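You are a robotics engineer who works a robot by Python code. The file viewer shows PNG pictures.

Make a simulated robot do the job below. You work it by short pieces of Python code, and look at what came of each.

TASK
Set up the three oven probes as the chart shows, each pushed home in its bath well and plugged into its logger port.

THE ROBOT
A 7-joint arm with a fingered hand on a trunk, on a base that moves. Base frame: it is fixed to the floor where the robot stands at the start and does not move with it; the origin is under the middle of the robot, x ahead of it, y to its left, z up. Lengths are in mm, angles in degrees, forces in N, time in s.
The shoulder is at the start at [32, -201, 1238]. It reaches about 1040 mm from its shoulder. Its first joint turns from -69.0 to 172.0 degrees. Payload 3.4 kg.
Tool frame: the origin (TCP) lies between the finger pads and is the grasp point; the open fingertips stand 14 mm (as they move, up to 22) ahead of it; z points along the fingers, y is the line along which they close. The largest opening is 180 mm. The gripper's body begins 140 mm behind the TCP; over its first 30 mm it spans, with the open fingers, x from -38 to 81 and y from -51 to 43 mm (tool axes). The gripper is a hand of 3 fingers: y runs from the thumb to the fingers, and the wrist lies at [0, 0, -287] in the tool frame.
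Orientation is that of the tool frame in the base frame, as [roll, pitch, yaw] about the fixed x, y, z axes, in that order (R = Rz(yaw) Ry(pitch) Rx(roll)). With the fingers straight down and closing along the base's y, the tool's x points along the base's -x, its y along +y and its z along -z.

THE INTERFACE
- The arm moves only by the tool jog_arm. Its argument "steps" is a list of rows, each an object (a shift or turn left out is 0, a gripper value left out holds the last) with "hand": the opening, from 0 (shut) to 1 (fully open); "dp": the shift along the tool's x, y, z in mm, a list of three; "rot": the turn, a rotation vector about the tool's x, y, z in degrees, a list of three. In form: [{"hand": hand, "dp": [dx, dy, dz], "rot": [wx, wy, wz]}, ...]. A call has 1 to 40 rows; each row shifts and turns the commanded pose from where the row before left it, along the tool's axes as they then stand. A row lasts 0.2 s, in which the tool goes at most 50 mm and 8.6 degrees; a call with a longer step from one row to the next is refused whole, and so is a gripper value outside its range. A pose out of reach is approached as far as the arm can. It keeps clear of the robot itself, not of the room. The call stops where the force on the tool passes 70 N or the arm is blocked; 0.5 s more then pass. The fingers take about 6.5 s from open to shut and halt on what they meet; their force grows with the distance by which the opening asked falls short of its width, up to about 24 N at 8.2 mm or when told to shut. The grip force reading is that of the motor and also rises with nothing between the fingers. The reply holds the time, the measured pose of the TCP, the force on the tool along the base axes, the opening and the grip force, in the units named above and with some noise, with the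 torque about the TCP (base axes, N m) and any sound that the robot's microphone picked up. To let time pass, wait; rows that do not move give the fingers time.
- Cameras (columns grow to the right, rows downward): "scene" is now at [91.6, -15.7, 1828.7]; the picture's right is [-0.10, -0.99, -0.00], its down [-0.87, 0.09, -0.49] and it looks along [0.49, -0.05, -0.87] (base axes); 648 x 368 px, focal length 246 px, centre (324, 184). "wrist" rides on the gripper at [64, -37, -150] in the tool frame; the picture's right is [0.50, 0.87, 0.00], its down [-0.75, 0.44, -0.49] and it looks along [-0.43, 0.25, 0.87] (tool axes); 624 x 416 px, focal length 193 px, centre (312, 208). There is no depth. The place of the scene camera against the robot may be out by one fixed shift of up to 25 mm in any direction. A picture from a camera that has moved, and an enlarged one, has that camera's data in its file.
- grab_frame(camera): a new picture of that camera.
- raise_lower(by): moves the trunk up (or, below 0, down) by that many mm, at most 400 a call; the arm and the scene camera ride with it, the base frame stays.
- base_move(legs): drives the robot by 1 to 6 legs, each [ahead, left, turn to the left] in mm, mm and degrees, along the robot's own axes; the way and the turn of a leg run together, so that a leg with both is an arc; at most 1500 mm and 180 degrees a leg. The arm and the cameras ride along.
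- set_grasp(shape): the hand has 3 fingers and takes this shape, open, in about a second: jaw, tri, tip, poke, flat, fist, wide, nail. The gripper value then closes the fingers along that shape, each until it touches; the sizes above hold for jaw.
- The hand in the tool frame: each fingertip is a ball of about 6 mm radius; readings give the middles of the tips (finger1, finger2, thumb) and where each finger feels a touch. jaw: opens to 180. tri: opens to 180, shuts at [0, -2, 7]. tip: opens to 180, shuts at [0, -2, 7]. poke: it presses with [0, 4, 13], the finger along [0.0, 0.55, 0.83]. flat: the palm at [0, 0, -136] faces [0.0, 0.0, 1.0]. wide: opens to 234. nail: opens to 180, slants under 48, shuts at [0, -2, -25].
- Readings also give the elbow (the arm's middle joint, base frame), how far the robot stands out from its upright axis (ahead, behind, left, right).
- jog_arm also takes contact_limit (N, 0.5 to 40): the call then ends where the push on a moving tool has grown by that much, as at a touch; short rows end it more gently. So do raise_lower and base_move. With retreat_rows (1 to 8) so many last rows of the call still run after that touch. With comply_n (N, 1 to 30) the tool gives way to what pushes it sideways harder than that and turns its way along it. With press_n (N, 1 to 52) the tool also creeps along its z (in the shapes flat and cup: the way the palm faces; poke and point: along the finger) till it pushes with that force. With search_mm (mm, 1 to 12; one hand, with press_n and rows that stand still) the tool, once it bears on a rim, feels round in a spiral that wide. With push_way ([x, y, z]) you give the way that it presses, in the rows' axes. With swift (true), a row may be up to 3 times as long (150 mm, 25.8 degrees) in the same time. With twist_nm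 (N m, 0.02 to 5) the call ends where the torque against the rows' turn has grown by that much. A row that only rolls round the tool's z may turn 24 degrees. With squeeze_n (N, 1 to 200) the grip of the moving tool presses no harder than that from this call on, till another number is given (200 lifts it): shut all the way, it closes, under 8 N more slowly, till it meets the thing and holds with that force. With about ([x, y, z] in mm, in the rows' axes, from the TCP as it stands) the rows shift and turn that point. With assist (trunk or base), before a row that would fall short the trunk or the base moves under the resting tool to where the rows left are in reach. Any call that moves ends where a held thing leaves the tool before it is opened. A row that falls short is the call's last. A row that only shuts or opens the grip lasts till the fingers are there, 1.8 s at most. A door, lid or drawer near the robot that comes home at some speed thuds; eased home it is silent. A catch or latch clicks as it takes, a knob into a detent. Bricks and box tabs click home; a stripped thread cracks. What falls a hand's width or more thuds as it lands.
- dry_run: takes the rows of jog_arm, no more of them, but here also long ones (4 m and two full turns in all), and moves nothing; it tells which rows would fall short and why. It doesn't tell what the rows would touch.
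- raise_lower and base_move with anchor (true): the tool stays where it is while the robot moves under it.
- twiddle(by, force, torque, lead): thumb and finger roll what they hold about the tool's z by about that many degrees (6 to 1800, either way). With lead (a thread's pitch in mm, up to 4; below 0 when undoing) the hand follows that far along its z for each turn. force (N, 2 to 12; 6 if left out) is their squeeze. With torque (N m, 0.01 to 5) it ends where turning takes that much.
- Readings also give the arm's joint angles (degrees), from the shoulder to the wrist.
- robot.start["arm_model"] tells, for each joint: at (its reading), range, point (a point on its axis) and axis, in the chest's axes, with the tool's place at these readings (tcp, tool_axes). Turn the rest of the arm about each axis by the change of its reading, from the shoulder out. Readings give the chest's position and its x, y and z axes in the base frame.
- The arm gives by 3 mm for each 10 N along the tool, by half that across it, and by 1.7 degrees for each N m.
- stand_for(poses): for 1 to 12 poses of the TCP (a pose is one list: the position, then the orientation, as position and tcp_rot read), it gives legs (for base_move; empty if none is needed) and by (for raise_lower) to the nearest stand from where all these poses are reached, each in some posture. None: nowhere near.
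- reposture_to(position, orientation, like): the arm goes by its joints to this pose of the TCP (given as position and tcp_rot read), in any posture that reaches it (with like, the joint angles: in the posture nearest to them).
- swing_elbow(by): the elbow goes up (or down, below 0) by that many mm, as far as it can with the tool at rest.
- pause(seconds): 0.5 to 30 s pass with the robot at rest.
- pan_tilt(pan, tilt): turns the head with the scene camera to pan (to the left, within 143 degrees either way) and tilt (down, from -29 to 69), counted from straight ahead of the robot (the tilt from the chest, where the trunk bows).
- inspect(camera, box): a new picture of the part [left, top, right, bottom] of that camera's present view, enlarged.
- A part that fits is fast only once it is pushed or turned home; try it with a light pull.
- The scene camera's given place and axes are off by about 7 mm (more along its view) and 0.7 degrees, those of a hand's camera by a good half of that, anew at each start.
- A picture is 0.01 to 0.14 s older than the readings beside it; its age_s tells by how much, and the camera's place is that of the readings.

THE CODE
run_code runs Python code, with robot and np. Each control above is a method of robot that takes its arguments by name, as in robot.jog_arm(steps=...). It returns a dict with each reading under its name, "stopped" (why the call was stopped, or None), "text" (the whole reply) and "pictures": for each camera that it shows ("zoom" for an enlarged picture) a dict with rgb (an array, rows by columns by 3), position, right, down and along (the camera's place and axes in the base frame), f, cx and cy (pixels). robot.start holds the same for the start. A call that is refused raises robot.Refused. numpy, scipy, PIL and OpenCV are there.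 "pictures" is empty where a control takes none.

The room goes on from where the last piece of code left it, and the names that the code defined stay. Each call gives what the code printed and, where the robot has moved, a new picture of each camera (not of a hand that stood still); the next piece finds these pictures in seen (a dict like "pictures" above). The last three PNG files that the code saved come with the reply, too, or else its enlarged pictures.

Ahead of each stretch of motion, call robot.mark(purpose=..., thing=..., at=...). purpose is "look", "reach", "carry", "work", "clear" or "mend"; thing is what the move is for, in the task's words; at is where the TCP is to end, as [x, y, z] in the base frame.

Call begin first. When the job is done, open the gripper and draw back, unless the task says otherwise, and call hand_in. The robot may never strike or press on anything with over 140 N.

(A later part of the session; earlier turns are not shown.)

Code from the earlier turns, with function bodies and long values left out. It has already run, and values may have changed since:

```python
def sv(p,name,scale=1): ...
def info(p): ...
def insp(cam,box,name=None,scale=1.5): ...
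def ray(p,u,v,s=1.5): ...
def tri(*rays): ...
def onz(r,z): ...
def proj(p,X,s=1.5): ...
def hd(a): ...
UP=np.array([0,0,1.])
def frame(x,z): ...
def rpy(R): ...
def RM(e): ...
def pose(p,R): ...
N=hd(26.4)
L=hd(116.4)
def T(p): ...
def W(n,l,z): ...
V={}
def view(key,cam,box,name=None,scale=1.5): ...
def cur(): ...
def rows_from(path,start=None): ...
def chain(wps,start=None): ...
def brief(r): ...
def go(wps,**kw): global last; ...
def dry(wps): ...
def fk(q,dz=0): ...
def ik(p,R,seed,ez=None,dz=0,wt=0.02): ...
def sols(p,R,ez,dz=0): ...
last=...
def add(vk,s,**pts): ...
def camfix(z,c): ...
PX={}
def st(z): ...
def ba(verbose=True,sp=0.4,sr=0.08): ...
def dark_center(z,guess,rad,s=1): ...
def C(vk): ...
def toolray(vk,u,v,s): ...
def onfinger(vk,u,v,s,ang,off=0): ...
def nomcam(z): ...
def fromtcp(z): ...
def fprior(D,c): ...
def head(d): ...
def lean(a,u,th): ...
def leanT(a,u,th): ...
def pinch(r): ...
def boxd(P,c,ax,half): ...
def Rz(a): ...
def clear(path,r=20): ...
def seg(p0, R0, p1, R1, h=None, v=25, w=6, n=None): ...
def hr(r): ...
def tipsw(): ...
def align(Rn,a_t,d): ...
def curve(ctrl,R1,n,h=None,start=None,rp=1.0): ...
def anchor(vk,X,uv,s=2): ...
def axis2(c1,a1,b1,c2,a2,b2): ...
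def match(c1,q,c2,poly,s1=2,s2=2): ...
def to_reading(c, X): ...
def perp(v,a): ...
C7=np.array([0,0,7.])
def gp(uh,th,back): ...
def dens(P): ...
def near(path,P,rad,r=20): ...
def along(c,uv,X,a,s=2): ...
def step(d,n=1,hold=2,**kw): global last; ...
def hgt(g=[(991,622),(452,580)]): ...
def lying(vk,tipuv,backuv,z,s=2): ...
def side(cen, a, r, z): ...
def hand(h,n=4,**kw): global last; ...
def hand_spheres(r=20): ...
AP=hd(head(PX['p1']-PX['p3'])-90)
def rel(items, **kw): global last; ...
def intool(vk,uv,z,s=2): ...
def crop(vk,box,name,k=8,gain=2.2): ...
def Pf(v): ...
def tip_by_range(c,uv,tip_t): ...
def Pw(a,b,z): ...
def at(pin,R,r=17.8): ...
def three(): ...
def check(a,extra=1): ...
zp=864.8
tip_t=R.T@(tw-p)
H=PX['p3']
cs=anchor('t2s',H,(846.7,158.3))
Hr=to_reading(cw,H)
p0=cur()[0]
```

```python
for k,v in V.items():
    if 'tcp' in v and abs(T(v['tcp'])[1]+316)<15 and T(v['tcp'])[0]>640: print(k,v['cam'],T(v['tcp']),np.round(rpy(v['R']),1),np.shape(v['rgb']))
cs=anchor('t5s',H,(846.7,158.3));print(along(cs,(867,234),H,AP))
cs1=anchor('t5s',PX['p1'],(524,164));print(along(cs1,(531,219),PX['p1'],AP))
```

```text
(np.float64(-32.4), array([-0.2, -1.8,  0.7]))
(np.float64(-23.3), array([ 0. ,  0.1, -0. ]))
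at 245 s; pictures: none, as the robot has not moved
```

```python
for k,v in V.items():
    if 'tcp' in v: print(k,v['cam'],T(v['tcp']),np.round(rpy(v['R']),1))
print(T(PX['p1']))
```

```text
w1 wrist [ 290.  -336.7 1143.4] [179.9   0.  179.9]
w2 wrist [ 290.  -336.7 1143.4] [179.9   0.  179.9]
w3 wrist [ 290.  -336.7 1143.4] [179.9   0.  179.9]
w4 wrist [ 505.7 -199.4 1143.3] [ 179.8   -0.2 -154.2]
w5 wrist [ 505.7 -199.4 1143.3] [ 179.8   -0.2 -154.2]
s4 scene [ 505.7 -199.4 1143.3] [ 179.8   -0.2 -154.2]
w6 wrist [ 519.2  -75.5 1071. ] [180.    0.3 -64.5]
w7 wrist [ 519.2  -75.5 1071. ] [180.    0.3 -64.5]
s5 scene [ 519.2  -75.5 1071. ] [180.    0.3 -64.5]
w8 wrist [574.5 -72.9 935.1] [179.8  -0.2 -65. ]
w9 wrist [574.5 -72.9 935.1] [179.8  -0.2 -65. ]
s6 scene [574.5 -72.9 935.1] [179.8  -0.2 -65. ]
w10 wrist [574.5 -72.9 935.1] [179.8  -0.2 -65. ]
w11 wrist [575.8 -82.6 900.4] [146.3 -43.9 160.1]
s7 scene [575.8 -82.6 900.4] [146.3 -43.9 160.1]
w12 wrist [575.8 -82.6 900.4] [146.3 -43.9 160.1]
s8 scene [575.8 -82.6 900.4] [146.3 -43.9 160.1]
t wrist [547.6  21.3 892.4] [142.8 -46.5 160.6]
ts scene [547.6  21.3 892.4] [142.8 -46.5 160.6]
tw scene [ 741.4 -158.6 1023.5] [-166.5   31.4  -97.6]
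wC wrist [ 757. -207. 1030.] [-161.4   36.2  -90.4]
t2 wrist [ 662.1 -433.8  903. ] [143.2 -47.1  68.8]
ts2 scene [509.4   1.3 896.4] [143.2 -46.  163.3]
tC wrist [610.7 -36.8 896.2] [-179.8    0.3 -162.3]
t3 wrist [ 668.9 -434.6  902.7] [143.3 -47.1  68.8]
ts3 scene [ 606.4 -251.6  905.4] [141.5 -46.3  75.6]
wP wrist [ 606.4 -251.6  905.4] [141.5 -46.3  75.6]
t0 wrist [547.7  20.  876.6] [142.3 -47.  161. ]
t1 wrist [547.5  20.9 898.7] [142.3 -46.9 161. ]
t1s scene [547.5  20.9 898.7] [142.3 -46.9 161. ]
t2s scene [ 662.1 -433.8  903. ] [143.2 -47.1  68.8]
t3s scene [ 668.9 -434.6  902.7] [143.3 -47.1  68.8]
t4 wrist [ 673.9 -435.4  903. ] [143.2 -47.1  68.8]
t4s scene [ 673.9 -435.4  903. ] [143.2 -47.1  68.8]
t5 wrist [ 675.3 -435.2  904. ] [143.2 -46.9  68.8]
t5s scene [ 675.3 -435.2  904. ] [143.2 -46.9  68.8]
[ 710.7 -316.3  889. ]
at 245 s; pictures: none, as the robot has not moved
```

```python
cw=anchor('t5',H,(557,414));Hr2=to_reading(cw,H);print(Pf(Hr2-H),Pf(Hr-H))
for t in tipsw(): print(Pf(t-Hr))
Rc=leanT(AP,UP,66);pc=Hr+Pw(-27.5,-1.0,-3.8)-Rc@C7
p,R=cur()
wps=[dict(p=p-AP*0.5,R=R,h=21/180,n=2),dict(p=pc,R=Rc,n=5)]
print(clear(chain(wps),r=16.5));dry(wps+[dict(p=pc+Pw(22,0,4),R=Rc)])
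```

```text
[1.6 0.4 1.1] [ 2.7 -0.4 -0.6]
[-17.8  -1.5  18.9]
[-25.8 -10.4   7.5]
[-24.9  10.3   6.6]
{'table': (10.0, 6, 19), 'bath': (140.8, 0, 37), 'logger': (2.7, 0, 0), 'wall': (133.1, 0, 0), 'chart': (309.9, 6, 49)}
every row is in reach
fingertips at the last pose, as now bent (base frame): [[822.0, -80.0, 895.0], [820.0, -91.0, 882.0], [813.0, -71.0, 882.0]]
at 245 s; pictures: scene, wrist
```

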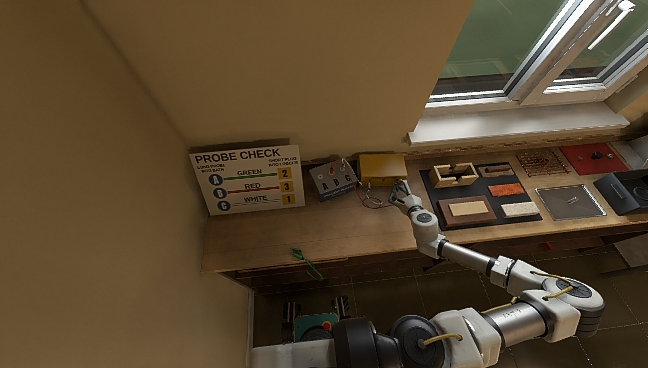

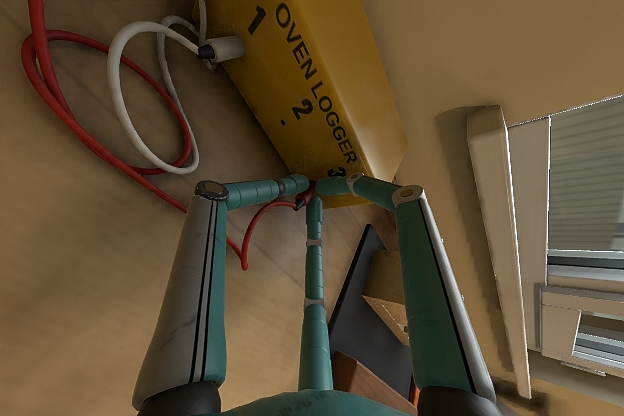

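```python
go(wps)
view('t6','wrist',[270,145,374,214],'c.png',2)
view('t6s','scene',[325,170,433,231],'d.png',2)
crop('t6s',[800,120,930,280],'b.png',6,2.2)
for t in tipsw(): print(Pf(t-Hr))
```

```text
7 rows
stopped None | pos [792.7, -91.2, 886.6] rot [132.0, -52.3, 75.9] F [-0.4, 0.2, 0.3] w 22.0 gf 0.1
  tips [[14.9, 9.0, 7.2], [-13.9, 7.9, 7.0], [0.0, -15.7, 6.4]] J [-19.2, 53.0, -7.7, 122.3, -13.2, -38.1, 125.7] elbow [294.6, -442.9, 1007.5]
   torque: [0.01, -0.02, 0.01]
   joints allow a turn about the tool's z of: [160.0, -350.0]
[-19.7  -1.2  11.1]
[-30.3 -14.6 -12.1]
[-30.7  12.8 -11.6]
at 251 s; pictures: scene, wrist, c.png, d.png, b.png
```

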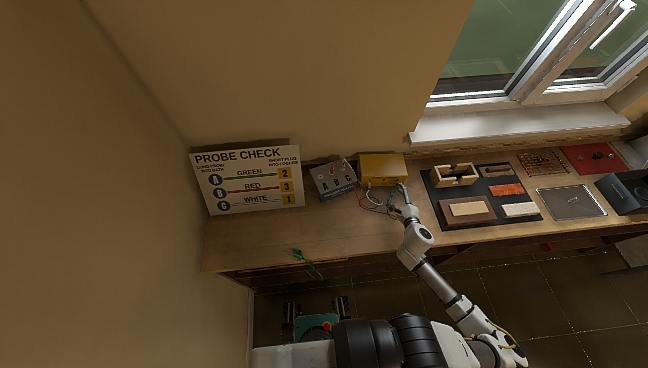

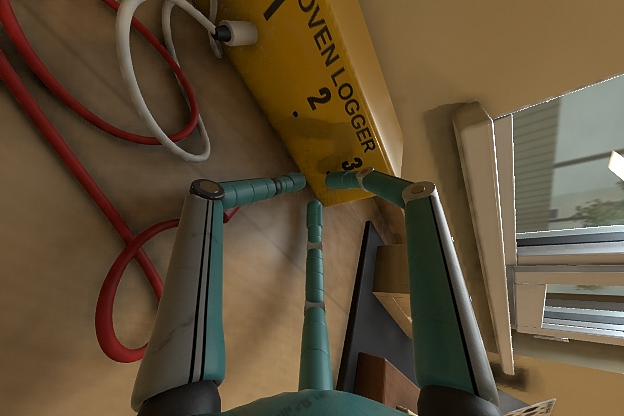

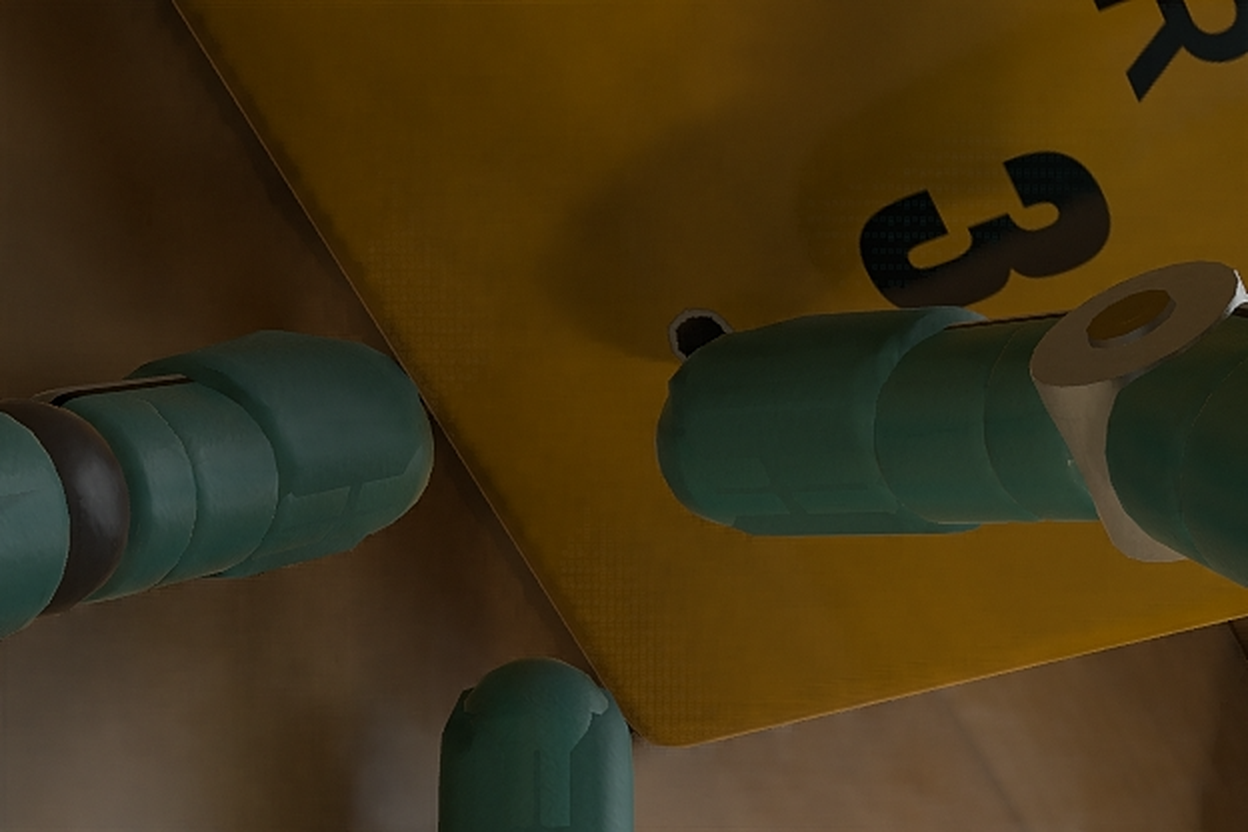

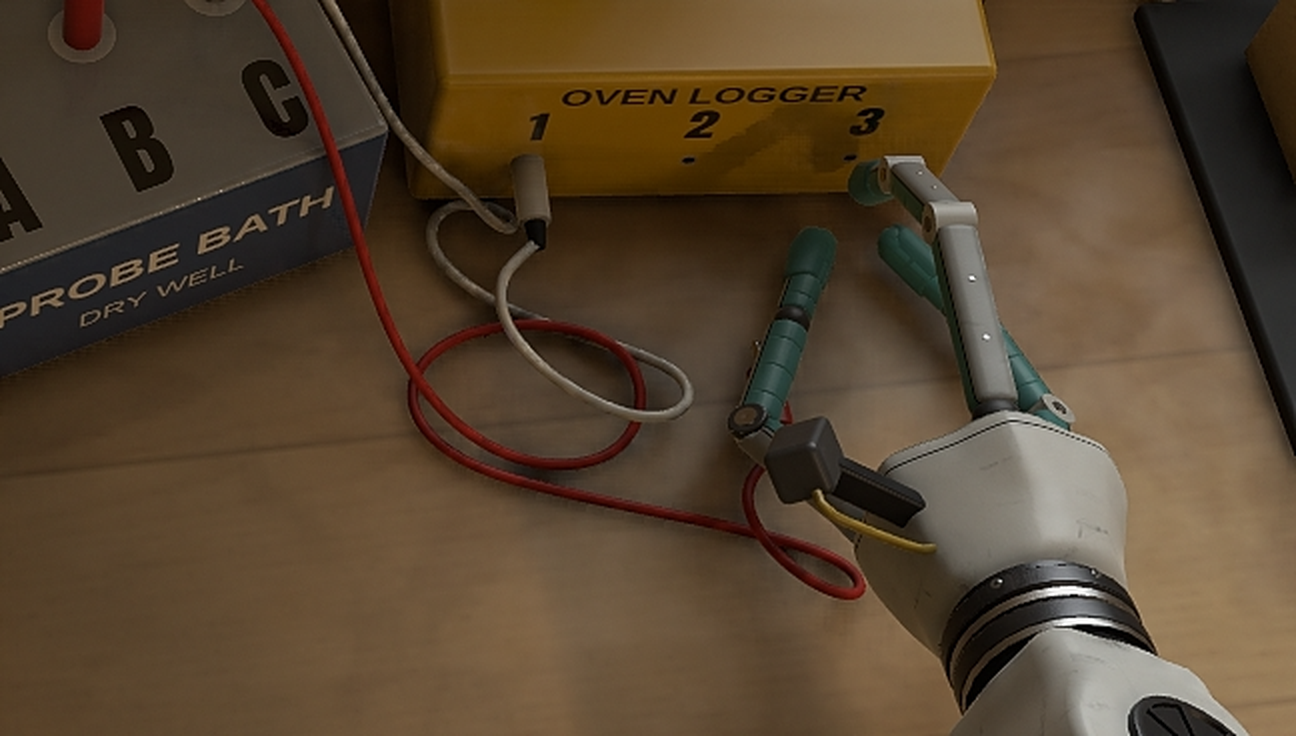

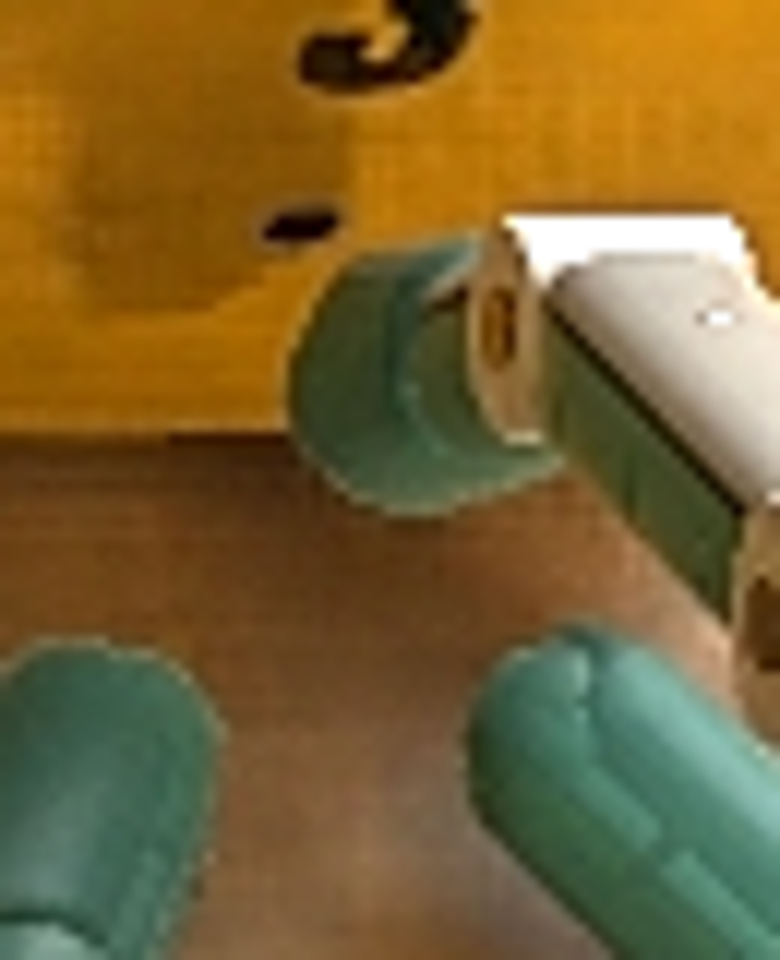

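```python
crop('t6s',[700,310,880,610],'a.png',4,2.2)
cs=anchor('t6s',H,(850.2,157.5))
t=onz(ray(cs,756,340,2),zp);b=onz(ray(cs,779,422,2),zp);a=(t-b)/np.linalg.norm(t-b);print(T(t),T(b),head(a),np.linalg.norm(t-b))
Rg=leanT(a,UP,57);g=at(np.array([*(b+a*7.5)[:2],867]),Rg,17.5)
wps=curve([cur()[0]+Pw(-20,5,18),g['p']+UP*24],Rg,8,h=22/180)
print(clear(chain(wps),r=17));dry(wps+[g])
S=hand_spheres(14);print(np.round(S,0).tolist())
```

```text
[ 641.3 -391.4  864.8] [ 608.1 -391.7  864.8] 26.982760521706208 33.241222774041695
{'table': (12.1, 0, 19), 'bath': (140.0, 7, 31), 'logger': (13.3, 0, 0), 'wall': (143.4, 0, 0), 'chart': (279.8, 7, 49)}
every row is in reach
fingertips at the last pose, as now bent (base frame): [[738.0, -70.0, 888.0], [733.0, -89.0, 867.0], [720.0, -64.0, 867.0]]
[[12.0, 7.0, 7.0, 7.0], [17.0, 10.0, -0.0, 8.0], [23.0, 13.0, -8.0, 8.0], [28.0, 16.0, -15.0, 8.0], [33.0, 19.0, -22.0, 9.0], [33.0, 19.0, -22.0, 9.0], [38.0, 22.0, -34.0, 10.0], [43.0, 25.0, -46.0, 10.0], [48.0, 27.0, -58.0, 10.0], [53.0, 30.0, -70.0, 11.0], [53.0, 30.0, -70.0, 11.0], [47.0, 27.0, -88.0, 11.0], [41.0, 24.0, -105.0, 11.0], [36.0, 21.0, -122.0, 11.0], [30.0, 17.0, -140.0, 11.0], [-12.0, 7.0, 7.0, 7.0], [-17.0, 10.0, -0.0, 8.0], [-23.0, 13.0, -8.0, 8.0], [-28.0, 16.0, -15.0, 8.0], [-33.0, 19.0, -22.0, 9.0], [-33.0, 19.0, -22.0, 9.0], [-38.0, 22.0, -34.0, 10.0], [-43.0, 25.0, -46.0, 10.0], [-48.0, 27.0, -58.0, 10.0], [-53.0, 30.0, -70.0, 11.0], [-53.0, 30.0, -70.0, 11.0], [-47.0, 27.0, -88.0, 11.0], [-41.0, 24.0, -105.0, 11.0], [-36.0, 21.0, -122.0, 11.0], [-30.0, 17.0, -140.0, 11.0], [0.0, -14.0, 7.0, 7.0], [0.0, -20.0, -0.0, 8.0], [0.0, -26.0, -8.0, 8.0], [0.0, -32.0, -15.0, 8.0], [0.0, -38.0, -22.0, 9.0], [0.0, -38.0, -22.0, 9.0], [0.0, -44.0, -34.0, 10.0], [0.0, -49.0, -46.0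, 10.0], [0.0, -55.0, -58.0, 10.0], [0.0, -61.0, -70.0, 11.0], [0.0, -61.0, -70.0, 11.0], [0.0, -54.0, -88.0, 11.0], [0.0, -48.0, -105.0, 11.0], [0.0, -41.0, -122.0, 11.0], [0.0, -35.0, -140.0, 11.0], [0.0, 0.0, -165.0, 50.0], [0.0, 0.0, -210.0, 42.0], [0.0, 0.0, -250.0, 50.0], [0.0, 0.0, -290.0, 75.0], [64.0, -37.0, -160.0, 24.0]]
at 251 s; pictures: scene, wrist, a.png
```

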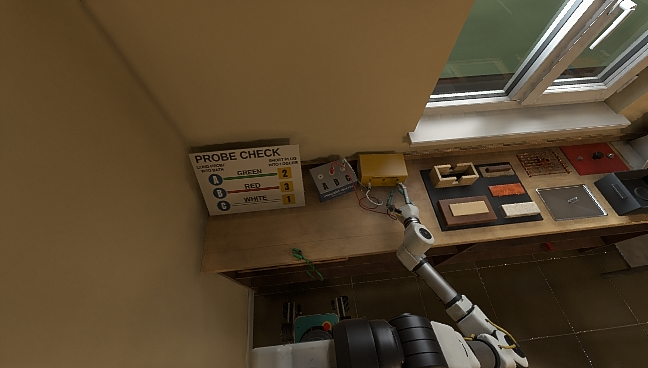

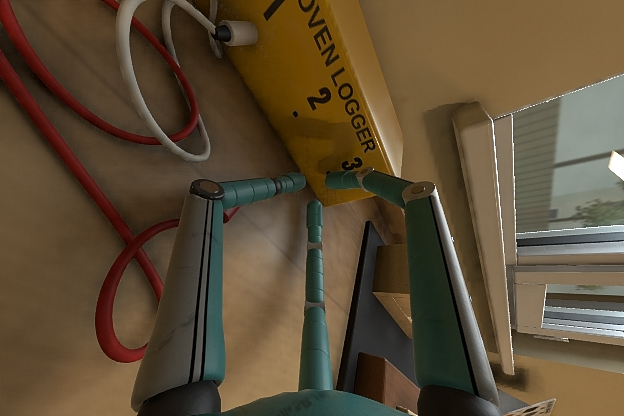

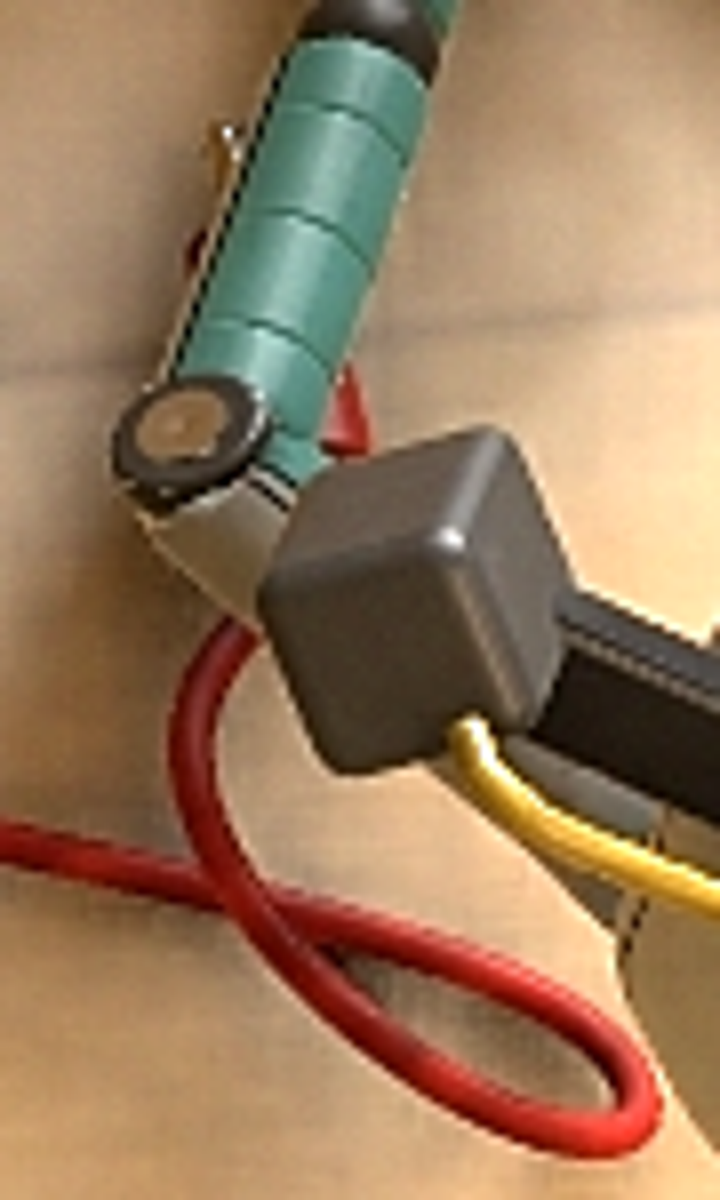

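```python
robot.mark(purpose='mend',thing='red plug, pick it up again',at=g['p'].tolist())
wps=curve([cur()[0]+Pw(-10,3,30),g['p']+UP*45,g['p']+UP*28],Rg,9,h=22/180,rp=0.8)
go(wps)
view('u0','wrist',[208,110,364,214],'a.png',2)
view('u0s','scene',[345,180,426,226],'b.png',2)
view('u0w','wrist',[60,80,420,320],'c.png',2)
```

```text
9 rows
stopped None | pos [725.1, -78.8, 905.3] rot [142.3, -46.8, 73.5] F [-0.2, 0.3, -0.1] w 22.0 gf 0.0
  tips [[14.9, 9.0, 7.2], [-13.9, 7.9, 7.0], [0.0, -15.7, 6.4]] J [-31.2, 65.0, -1.8, 135.5, -2.8, -44.6, 126.3] elbow [311.1, -484.3, 1088.3]
   torque: [-0.02, -0.01, 0.02]
   joints allow a turn about the tool's z of: [150.0, -330.0]
at 253 s; pictures: scene, wrist, a.png, b.png, c.png
```

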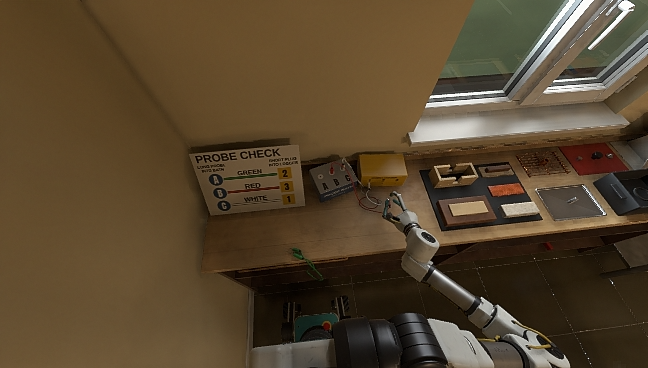

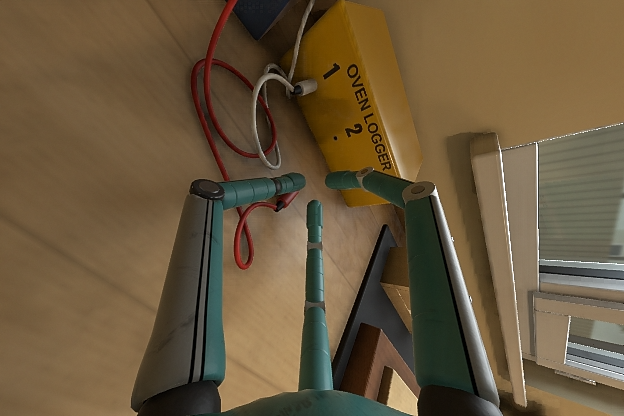

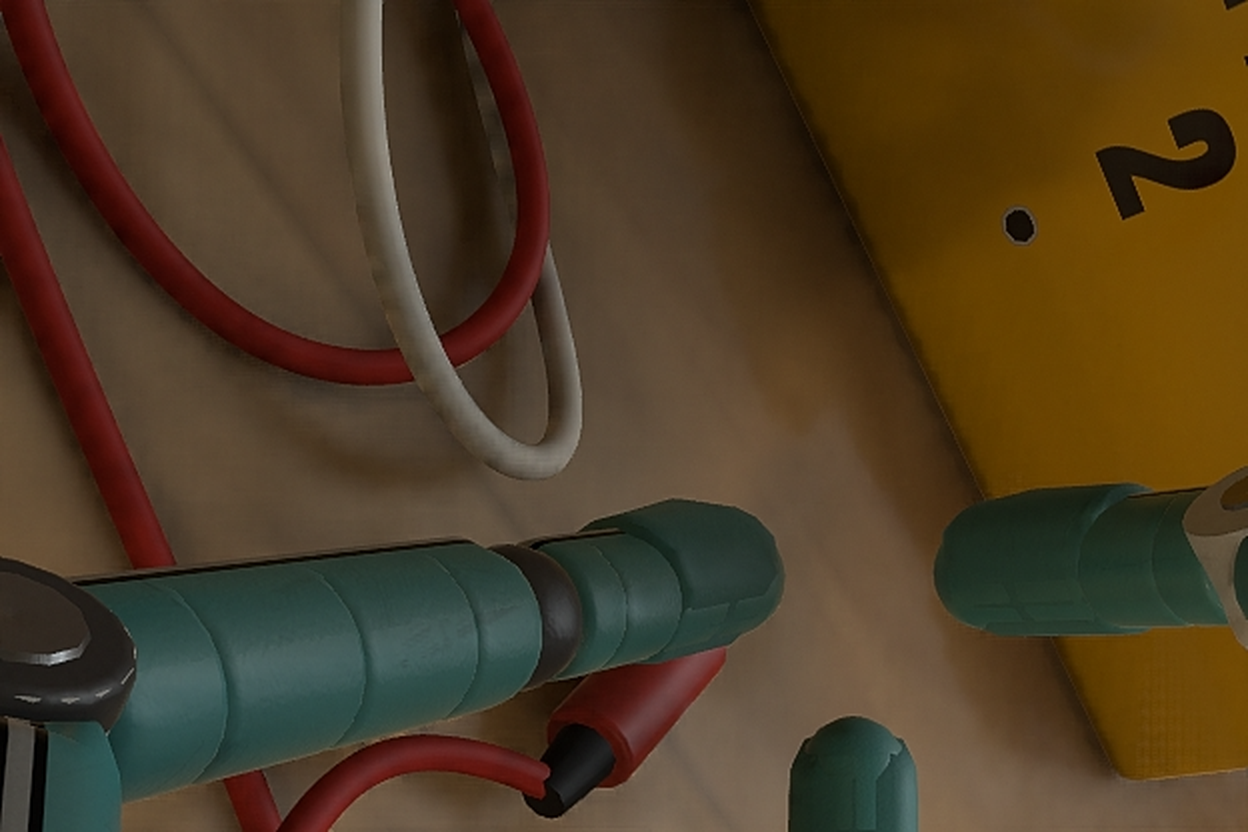

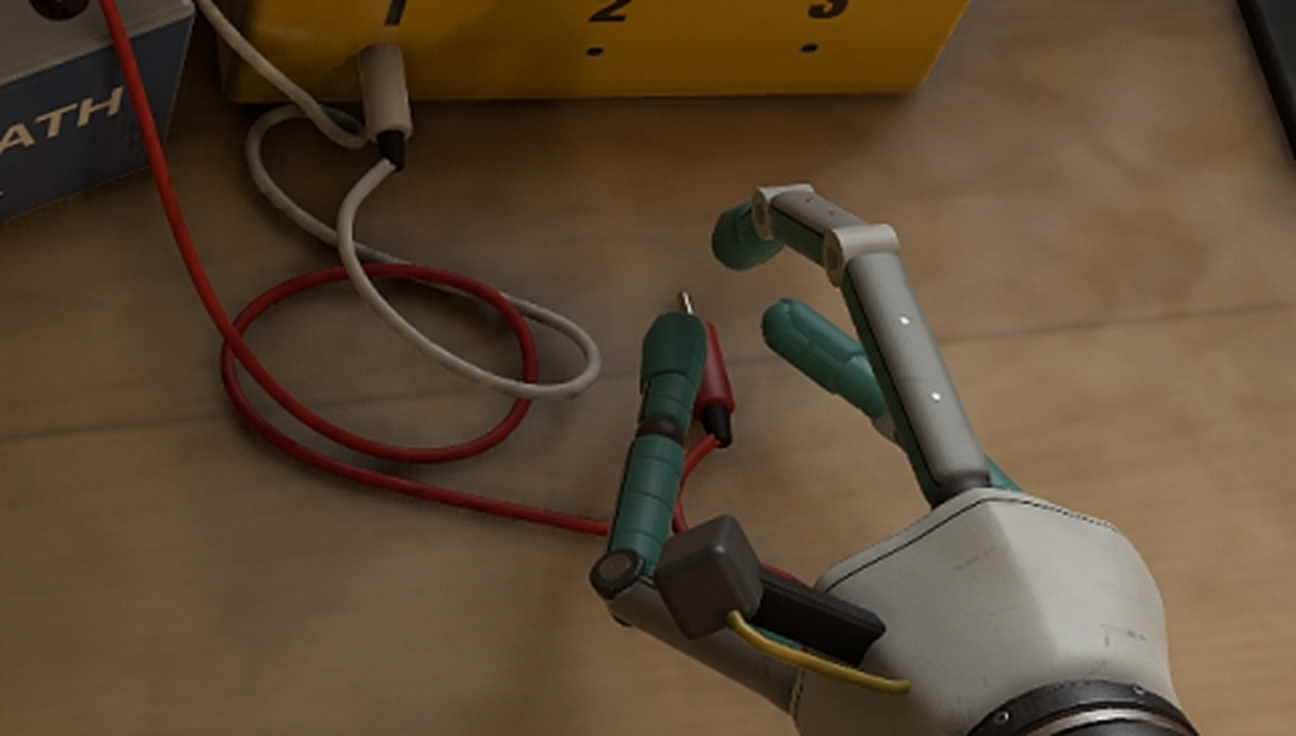

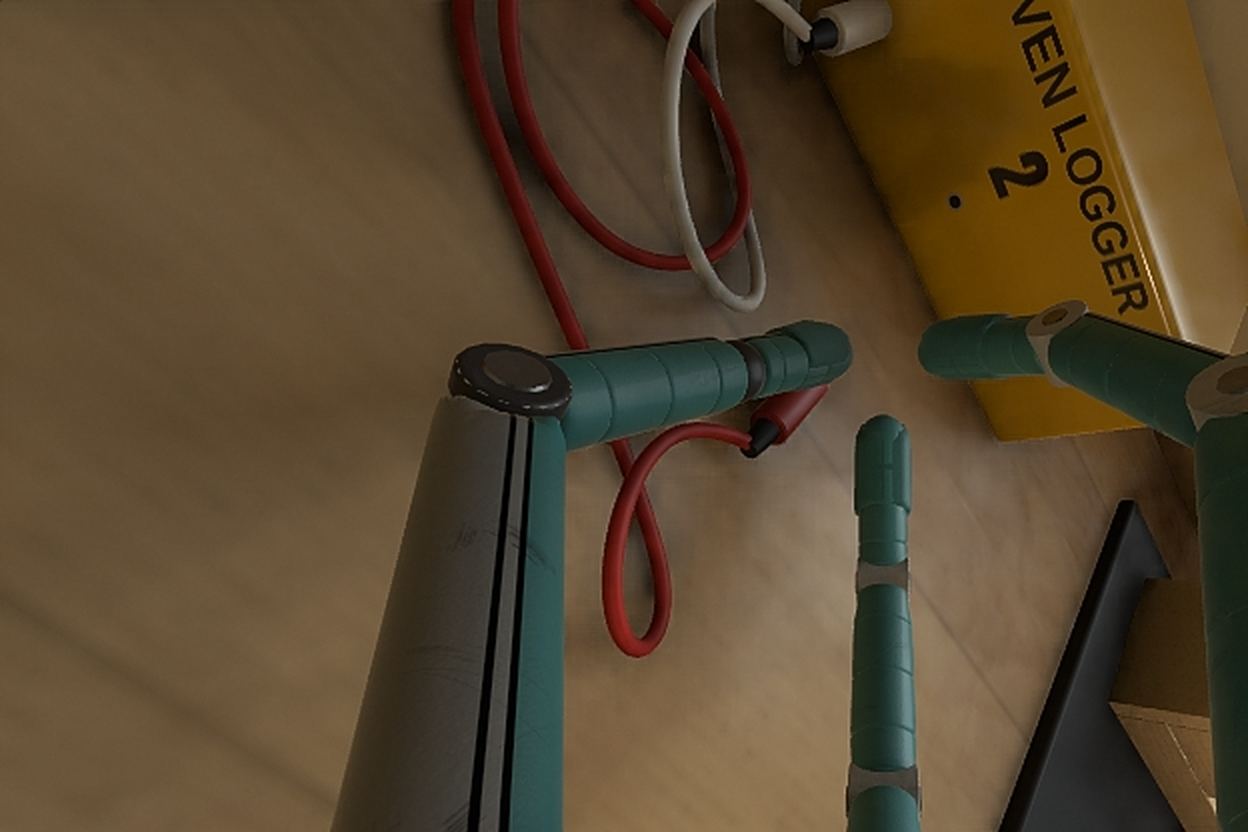

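```python
cs=anchor('u0s',PX['p2'],(595,51));cw=anchor('u0',PX['p2'],(1020,226))
t=onz(ray(cs,682,291,2),zp);b=onz(ray(cs,714,408,2),zp);a=(t-b)/np.linalg.norm(t-b);print(T(t),T(b),head(a),np.linalg.norm(t-b))
bw=onz(ray(cw,588,750,2),zp);print(T(bw),T(to_reading(cw,bw)))
bt,e=tri(ray(cw,588,750,2),ray(cs,714,408,2));print(T(bt),e,T(to_reading(cw,bt)))
c=C('u0');b0=onz(ray(c,588,750,2),zp);print(T(b0),T(to_reading(c,b0)))
for q in tipsw(): print(T(q),proj(cs,q,2),proj(cw,q,2))
c6=anchor('t6s',H,(850.2,157.5))
def onface(r):
    o,d=r;return o+d*((H-o)@AP)/(d@AP)
for uv in [(996,67),(940,191),(447,75),(418,197)]: print(uv,Pf(onface(ray(c6,*uv,2))-H))
for uv in [(1122,778),(750,0)]: print(Pf(onface(ray(cw,*uv,2))-H))
```

```text
[ 641.1 -390.7  864.8] [ 605.5 -390.9  864.8] 26.671881454542813 35.61767060109115
[ 606.3 -390.8  864.8] [ 607.9 -392.   865.5]
[ 604.1 -389.6  868.2] [0.1, 0.1] [ 605.6 -390.7  868.9]
[ 606.8 -391.3  864.8] [ 608.1 -392.1  865.1]
[ 629.9 -393.3  916. ] [746.8 240.4] [1009.3  578.2]
[ 616.  -406.7  894.7] [789.5 318.8] [867.7 773. ]
[ 615.5 -379.4  895.3] [689.8 329.6] [746.6 585.6]
(996, 67) [  0.  -35.3  62.2]
(940, 191) [  0.  -41.  -26.4]
(447, 75) [  0.  158.4  62.4]
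(418, 197) [ -0.  156.9 -24.7]
[  0.  -36.  -26.4]
[ -0.  105.  -26.4]
at 253 s; pictures: none, as the robot has not moved
```

```python
p,R=cur();d=N*-1.3+L*1.5
go([dict(p=p+d-UP*21,n=4),dict(p=p+d-UP*31,v=0.6)],contact_limit=2.5)
for q in tipsw(): print(T(q))
view('u1','wrist',[260,145,364,214],'a.png',2)
view('u1s','scene',[345,180,426,226],'b.png',2)
```

```text
21 rows
stopped stopped in row 21: the force on the tool changed by as much as was asked; the commanded pose now lies on the row's line, as far along as the tool got | pos [722.2, -76.8, 877.9] rot [142.3, -46.8, 73.4] F [-0.3, -0.3, 1.4] w 21.6 gf 0.1
  tips [[14.9, 9.0, 7.2], [-13.7, 9.0, 7.3], [0.0, -15.7, 6.4]] J [-28.8, 62.1, -6.1, 132.3, -6.2, -42.7, 126.0] elbow [296.2, -477.9, 1067.5]
   torque: [-0.03, -0.02, 0.0]
   touch: [-, [-24.4, 11.0, 7.5], [-4.1, -17.4, 14.9]]
   joints allow a turn about the tool's z of: [150.0, -340.0]
   stopped in row 21: the force on the tool changed by as much as was asked; the commanded pose now lies on the row's line, as far along as the tool got
[ 628.2 -390.2  888.6]
[ 614.9 -404.5  867.7]
[ 613.8 -376.3  867.9]
at 258 s; pictures: scene, wrist, a.png, b.png
```

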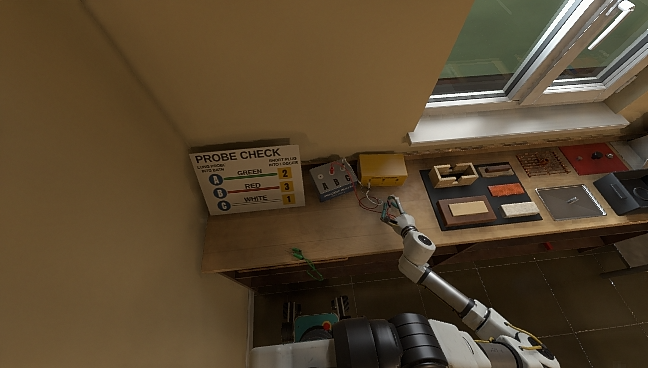

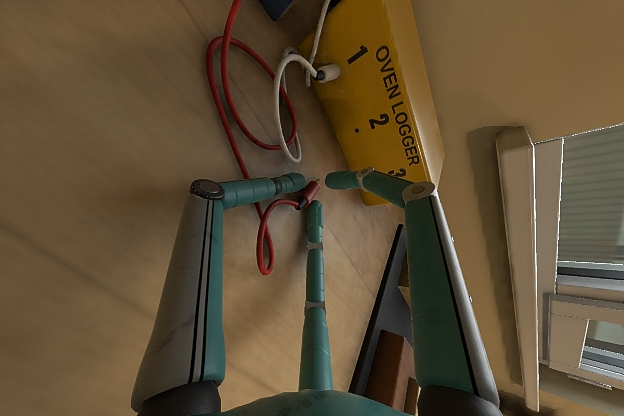

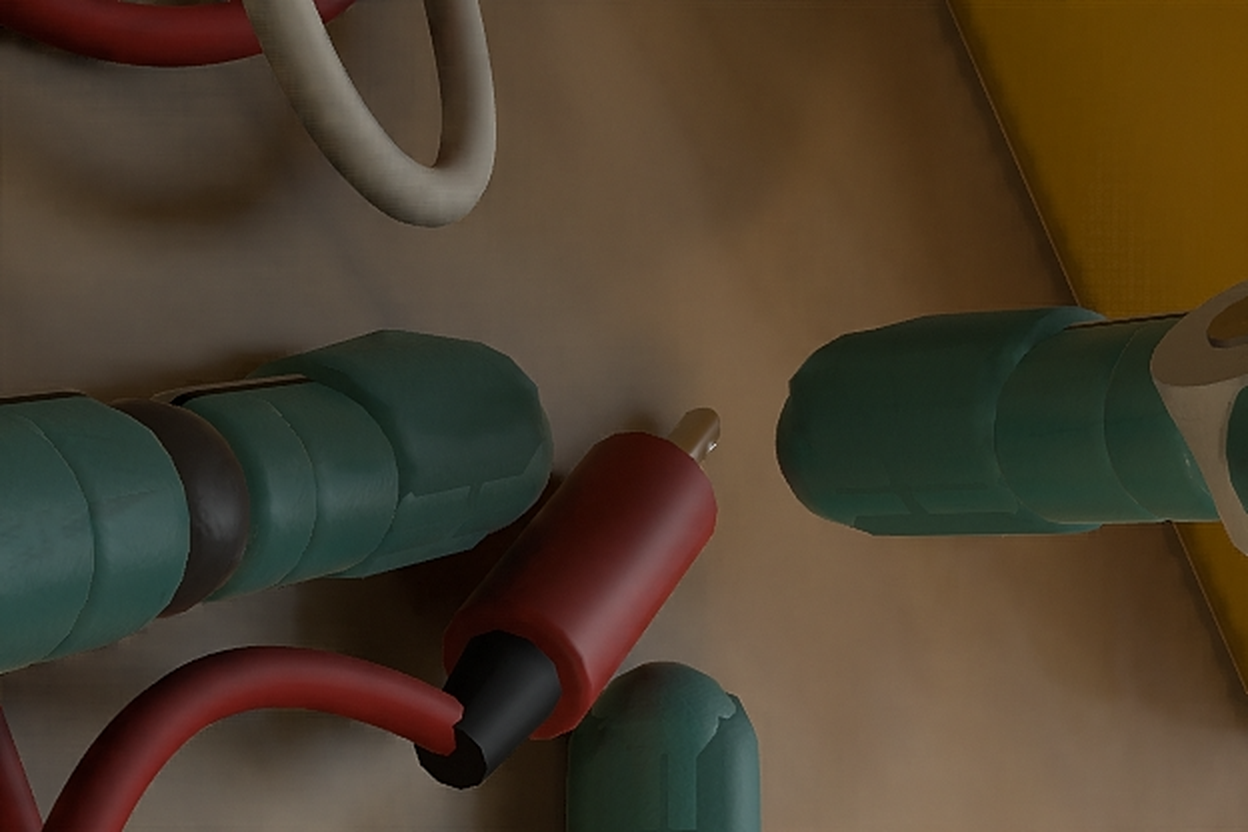

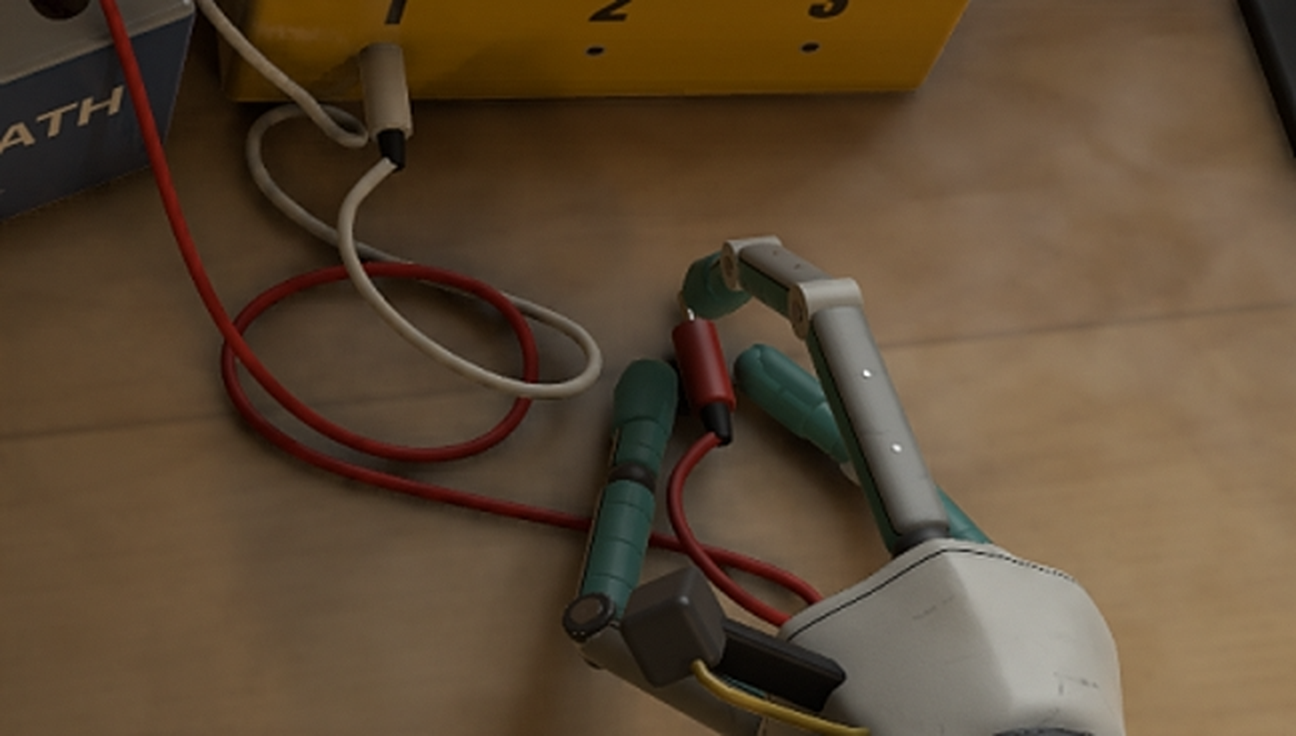

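```python
rel([(-UP*1.5-L*0.5,2,17),(-UP*1.5,2,13),(0,3,None)],squeeze_n=2.7)
p,R=cur()
for q,tc in zip(tipsw(),last['touch']): print(T(q),T(p+R@np.array(tc)) if isinstance(tc,(list,tuple)) else None)
view('t0','wrist',[260,145,364,214],'a.png',2)
view('u1s','scene',[345,180,426,226],'b.png',2)
```

```text
stopped None | pos [722.9, -77.7, 877.2] rot [142.3, -46.9, 73.6] F [-1.1, 0.1, 2.6] w 16.9 gf 2.9
  tips [[7.9, 4.8, 5.1], [-10.2, 7.1, 5.5], [-0.3, -12.7, 5.8]] J [-29.0, 61.7, -6.0, 131.9, -6.4, -42.2, 125.8] elbow [300.3, -478.6, 1062.9]
   mean force: [-0.06, 0.96, 2.71]
   torque: [0.01, 0.01, -0.02]
   touch: [-, [-6.8, 3.4, 6.1], [-3.5, -11.4, 9.9]]
   joints allow a turn about the tool's z of: [140.0, -340.0]
[ 622.3 -391.2  882.2] None
[ 614.8 -402.2  869.7] [ 615.9 -397.3  870.4]
[ 614.2 -380.1  868.5] [ 616.5 -382.8  864.5]
at 260 s; pictures: scene, wrist, a.png, b.png
```

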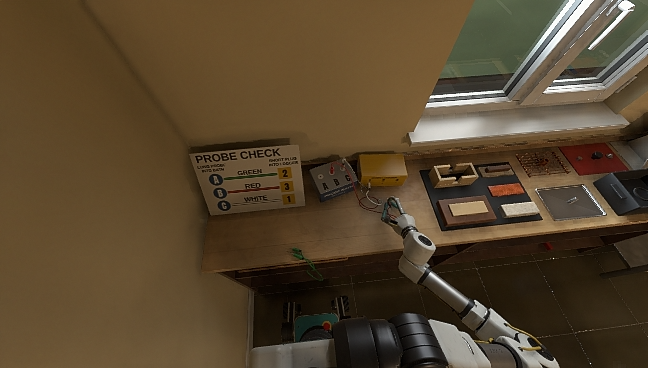

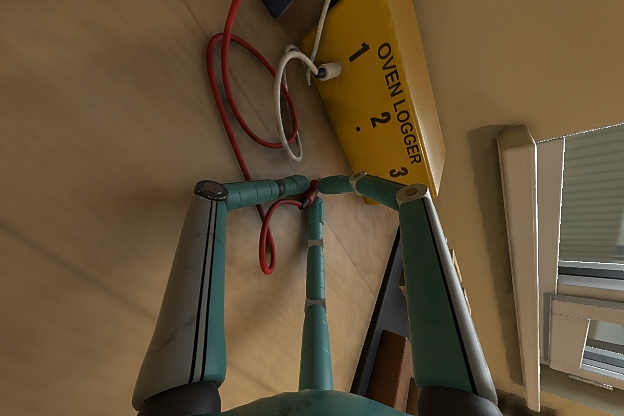

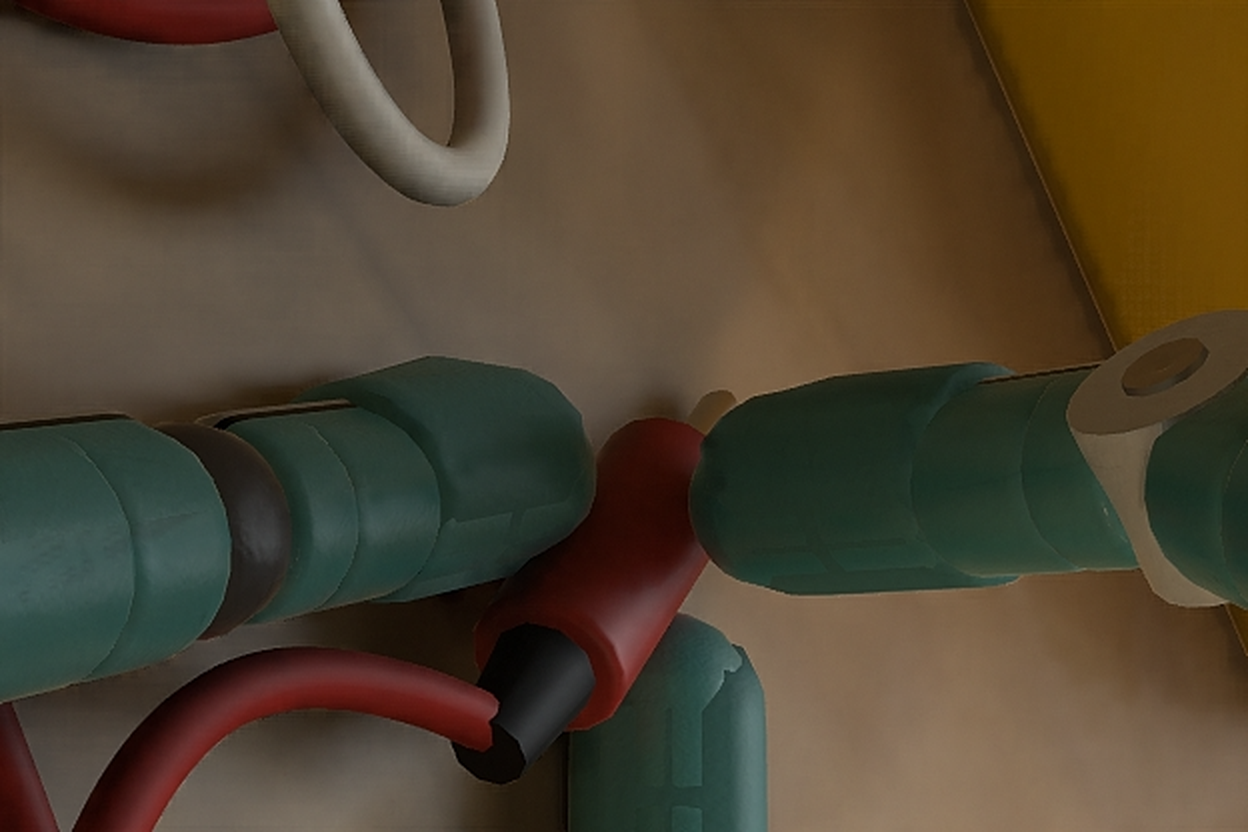

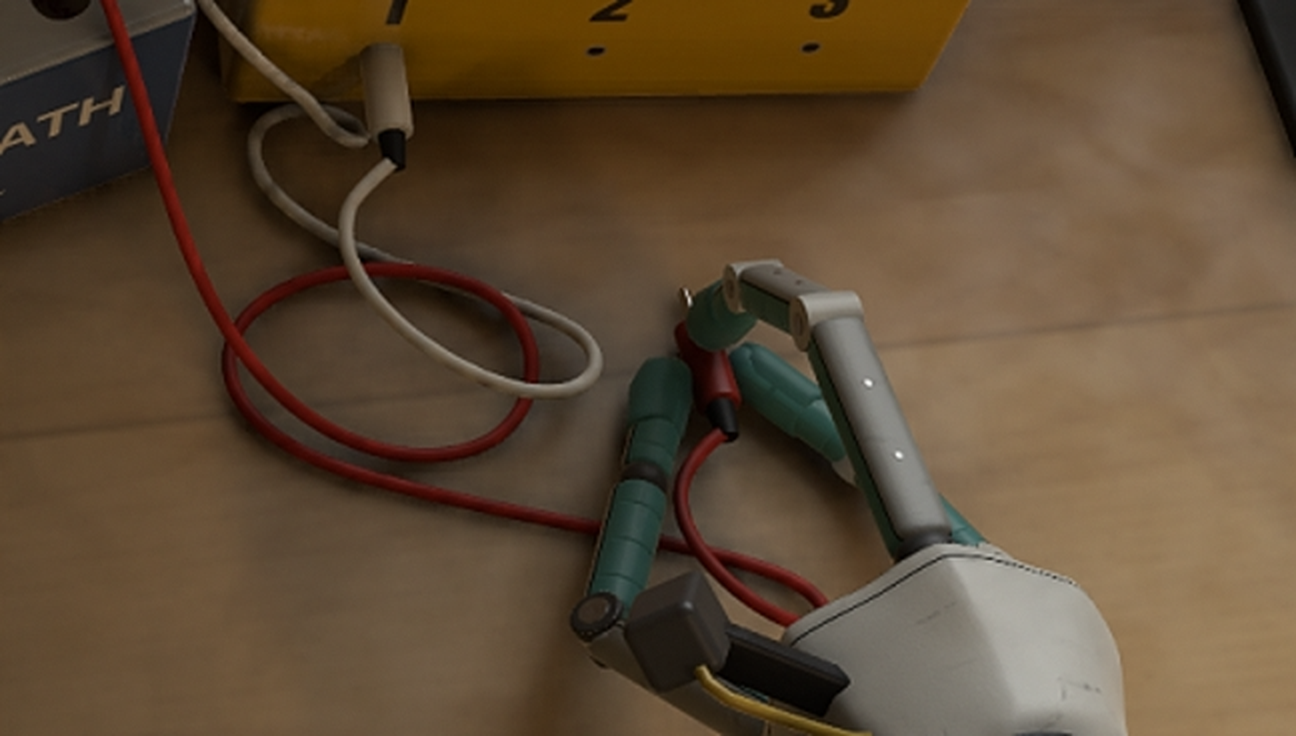

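```python
AK=hd(66.3);K=Hr+Pw(0,-37,63)
Rk=leanT(AK,UP,57);gk=at(K+UP*(6+2+10),Rk,13)
robot.mark(purpose='mend',thing='red plug, seat it firmly in the fingers on the logger corner',at=gk['p'].tolist())
rel([(UP*1.5,2,10),(UP*4,2,None),(UP*12,2,None)])
view('t1','wrist',[260,145,364,214],'a.png',2)
wps=curve([cur()[0]+UP*60,gk['p']-AK*45+UP*20,gk['p']],Rk,16)
print(clear(chain(wps),r=13));dry(wps+[at(K+UP*2,leanT(AK,UP,66),13)])
for w in wps: print(Pf(w['p']+w['R']@tip_t-K),end=' ')
```

```text
stopped None | pos [722.8, -77.6, 891.5] rot [142.4, -46.8, 73.4] F [0.6, -0.6, 0.2] w 17.0 gf 2.6
  tips [[7.9, 4.8, 5.1], [-9.7, 5.4, 5.5], [-0.3, -12.7, 5.8]] J [-30.1, 63.3, -3.9, 134.1, -4.4, -43.8, 125.8] elbow [301.7, -484.1, 1075.0]
   torque: [0.0, 0.0, 0.02]
   touch: [-, [-7.3, 2.0, 7.3], [-2.0, -7.9, 6.2]]
   joints allow a turn about the tool's z of: [150.0, -330.0]
{'table': (22.8, 0, 15), 'bath': (142.8, 0, 30), 'logger': (17.9, 15, 30), 'wall': (115.4, 15, 0), 'chart': (282.1, 0, 49)}
every row is in reach
fingertips at the last pose, as now bent (base frame): [[840.0, -107.0, 969.0], [847.0, -116.0, 955.0], [827.0, -108.0, 954.0]]
[-59.9  77.6 -65.6] [-59.1  77.  -57.6] [-57.3  74.7 -48.3] [-54.3  70.5 -38.2] [-49.9  64.3 -27.8] [-44.1  56.5 -17.6] [-37.1  47.6  -8. ] [-29.3  38.3   0.6] [-21.   29.6   7.7] [-12.6  22.3  13.1] [-4.5 16.9 16.8] [ 3.  14.  18.8] [ 9.5 13.6 19.2] [15.  15.2 18.4] [19.2 18.3 16.9] [22.3 21.9 15.1]
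at 262 s; pictures: scene, wrist, a.png
```

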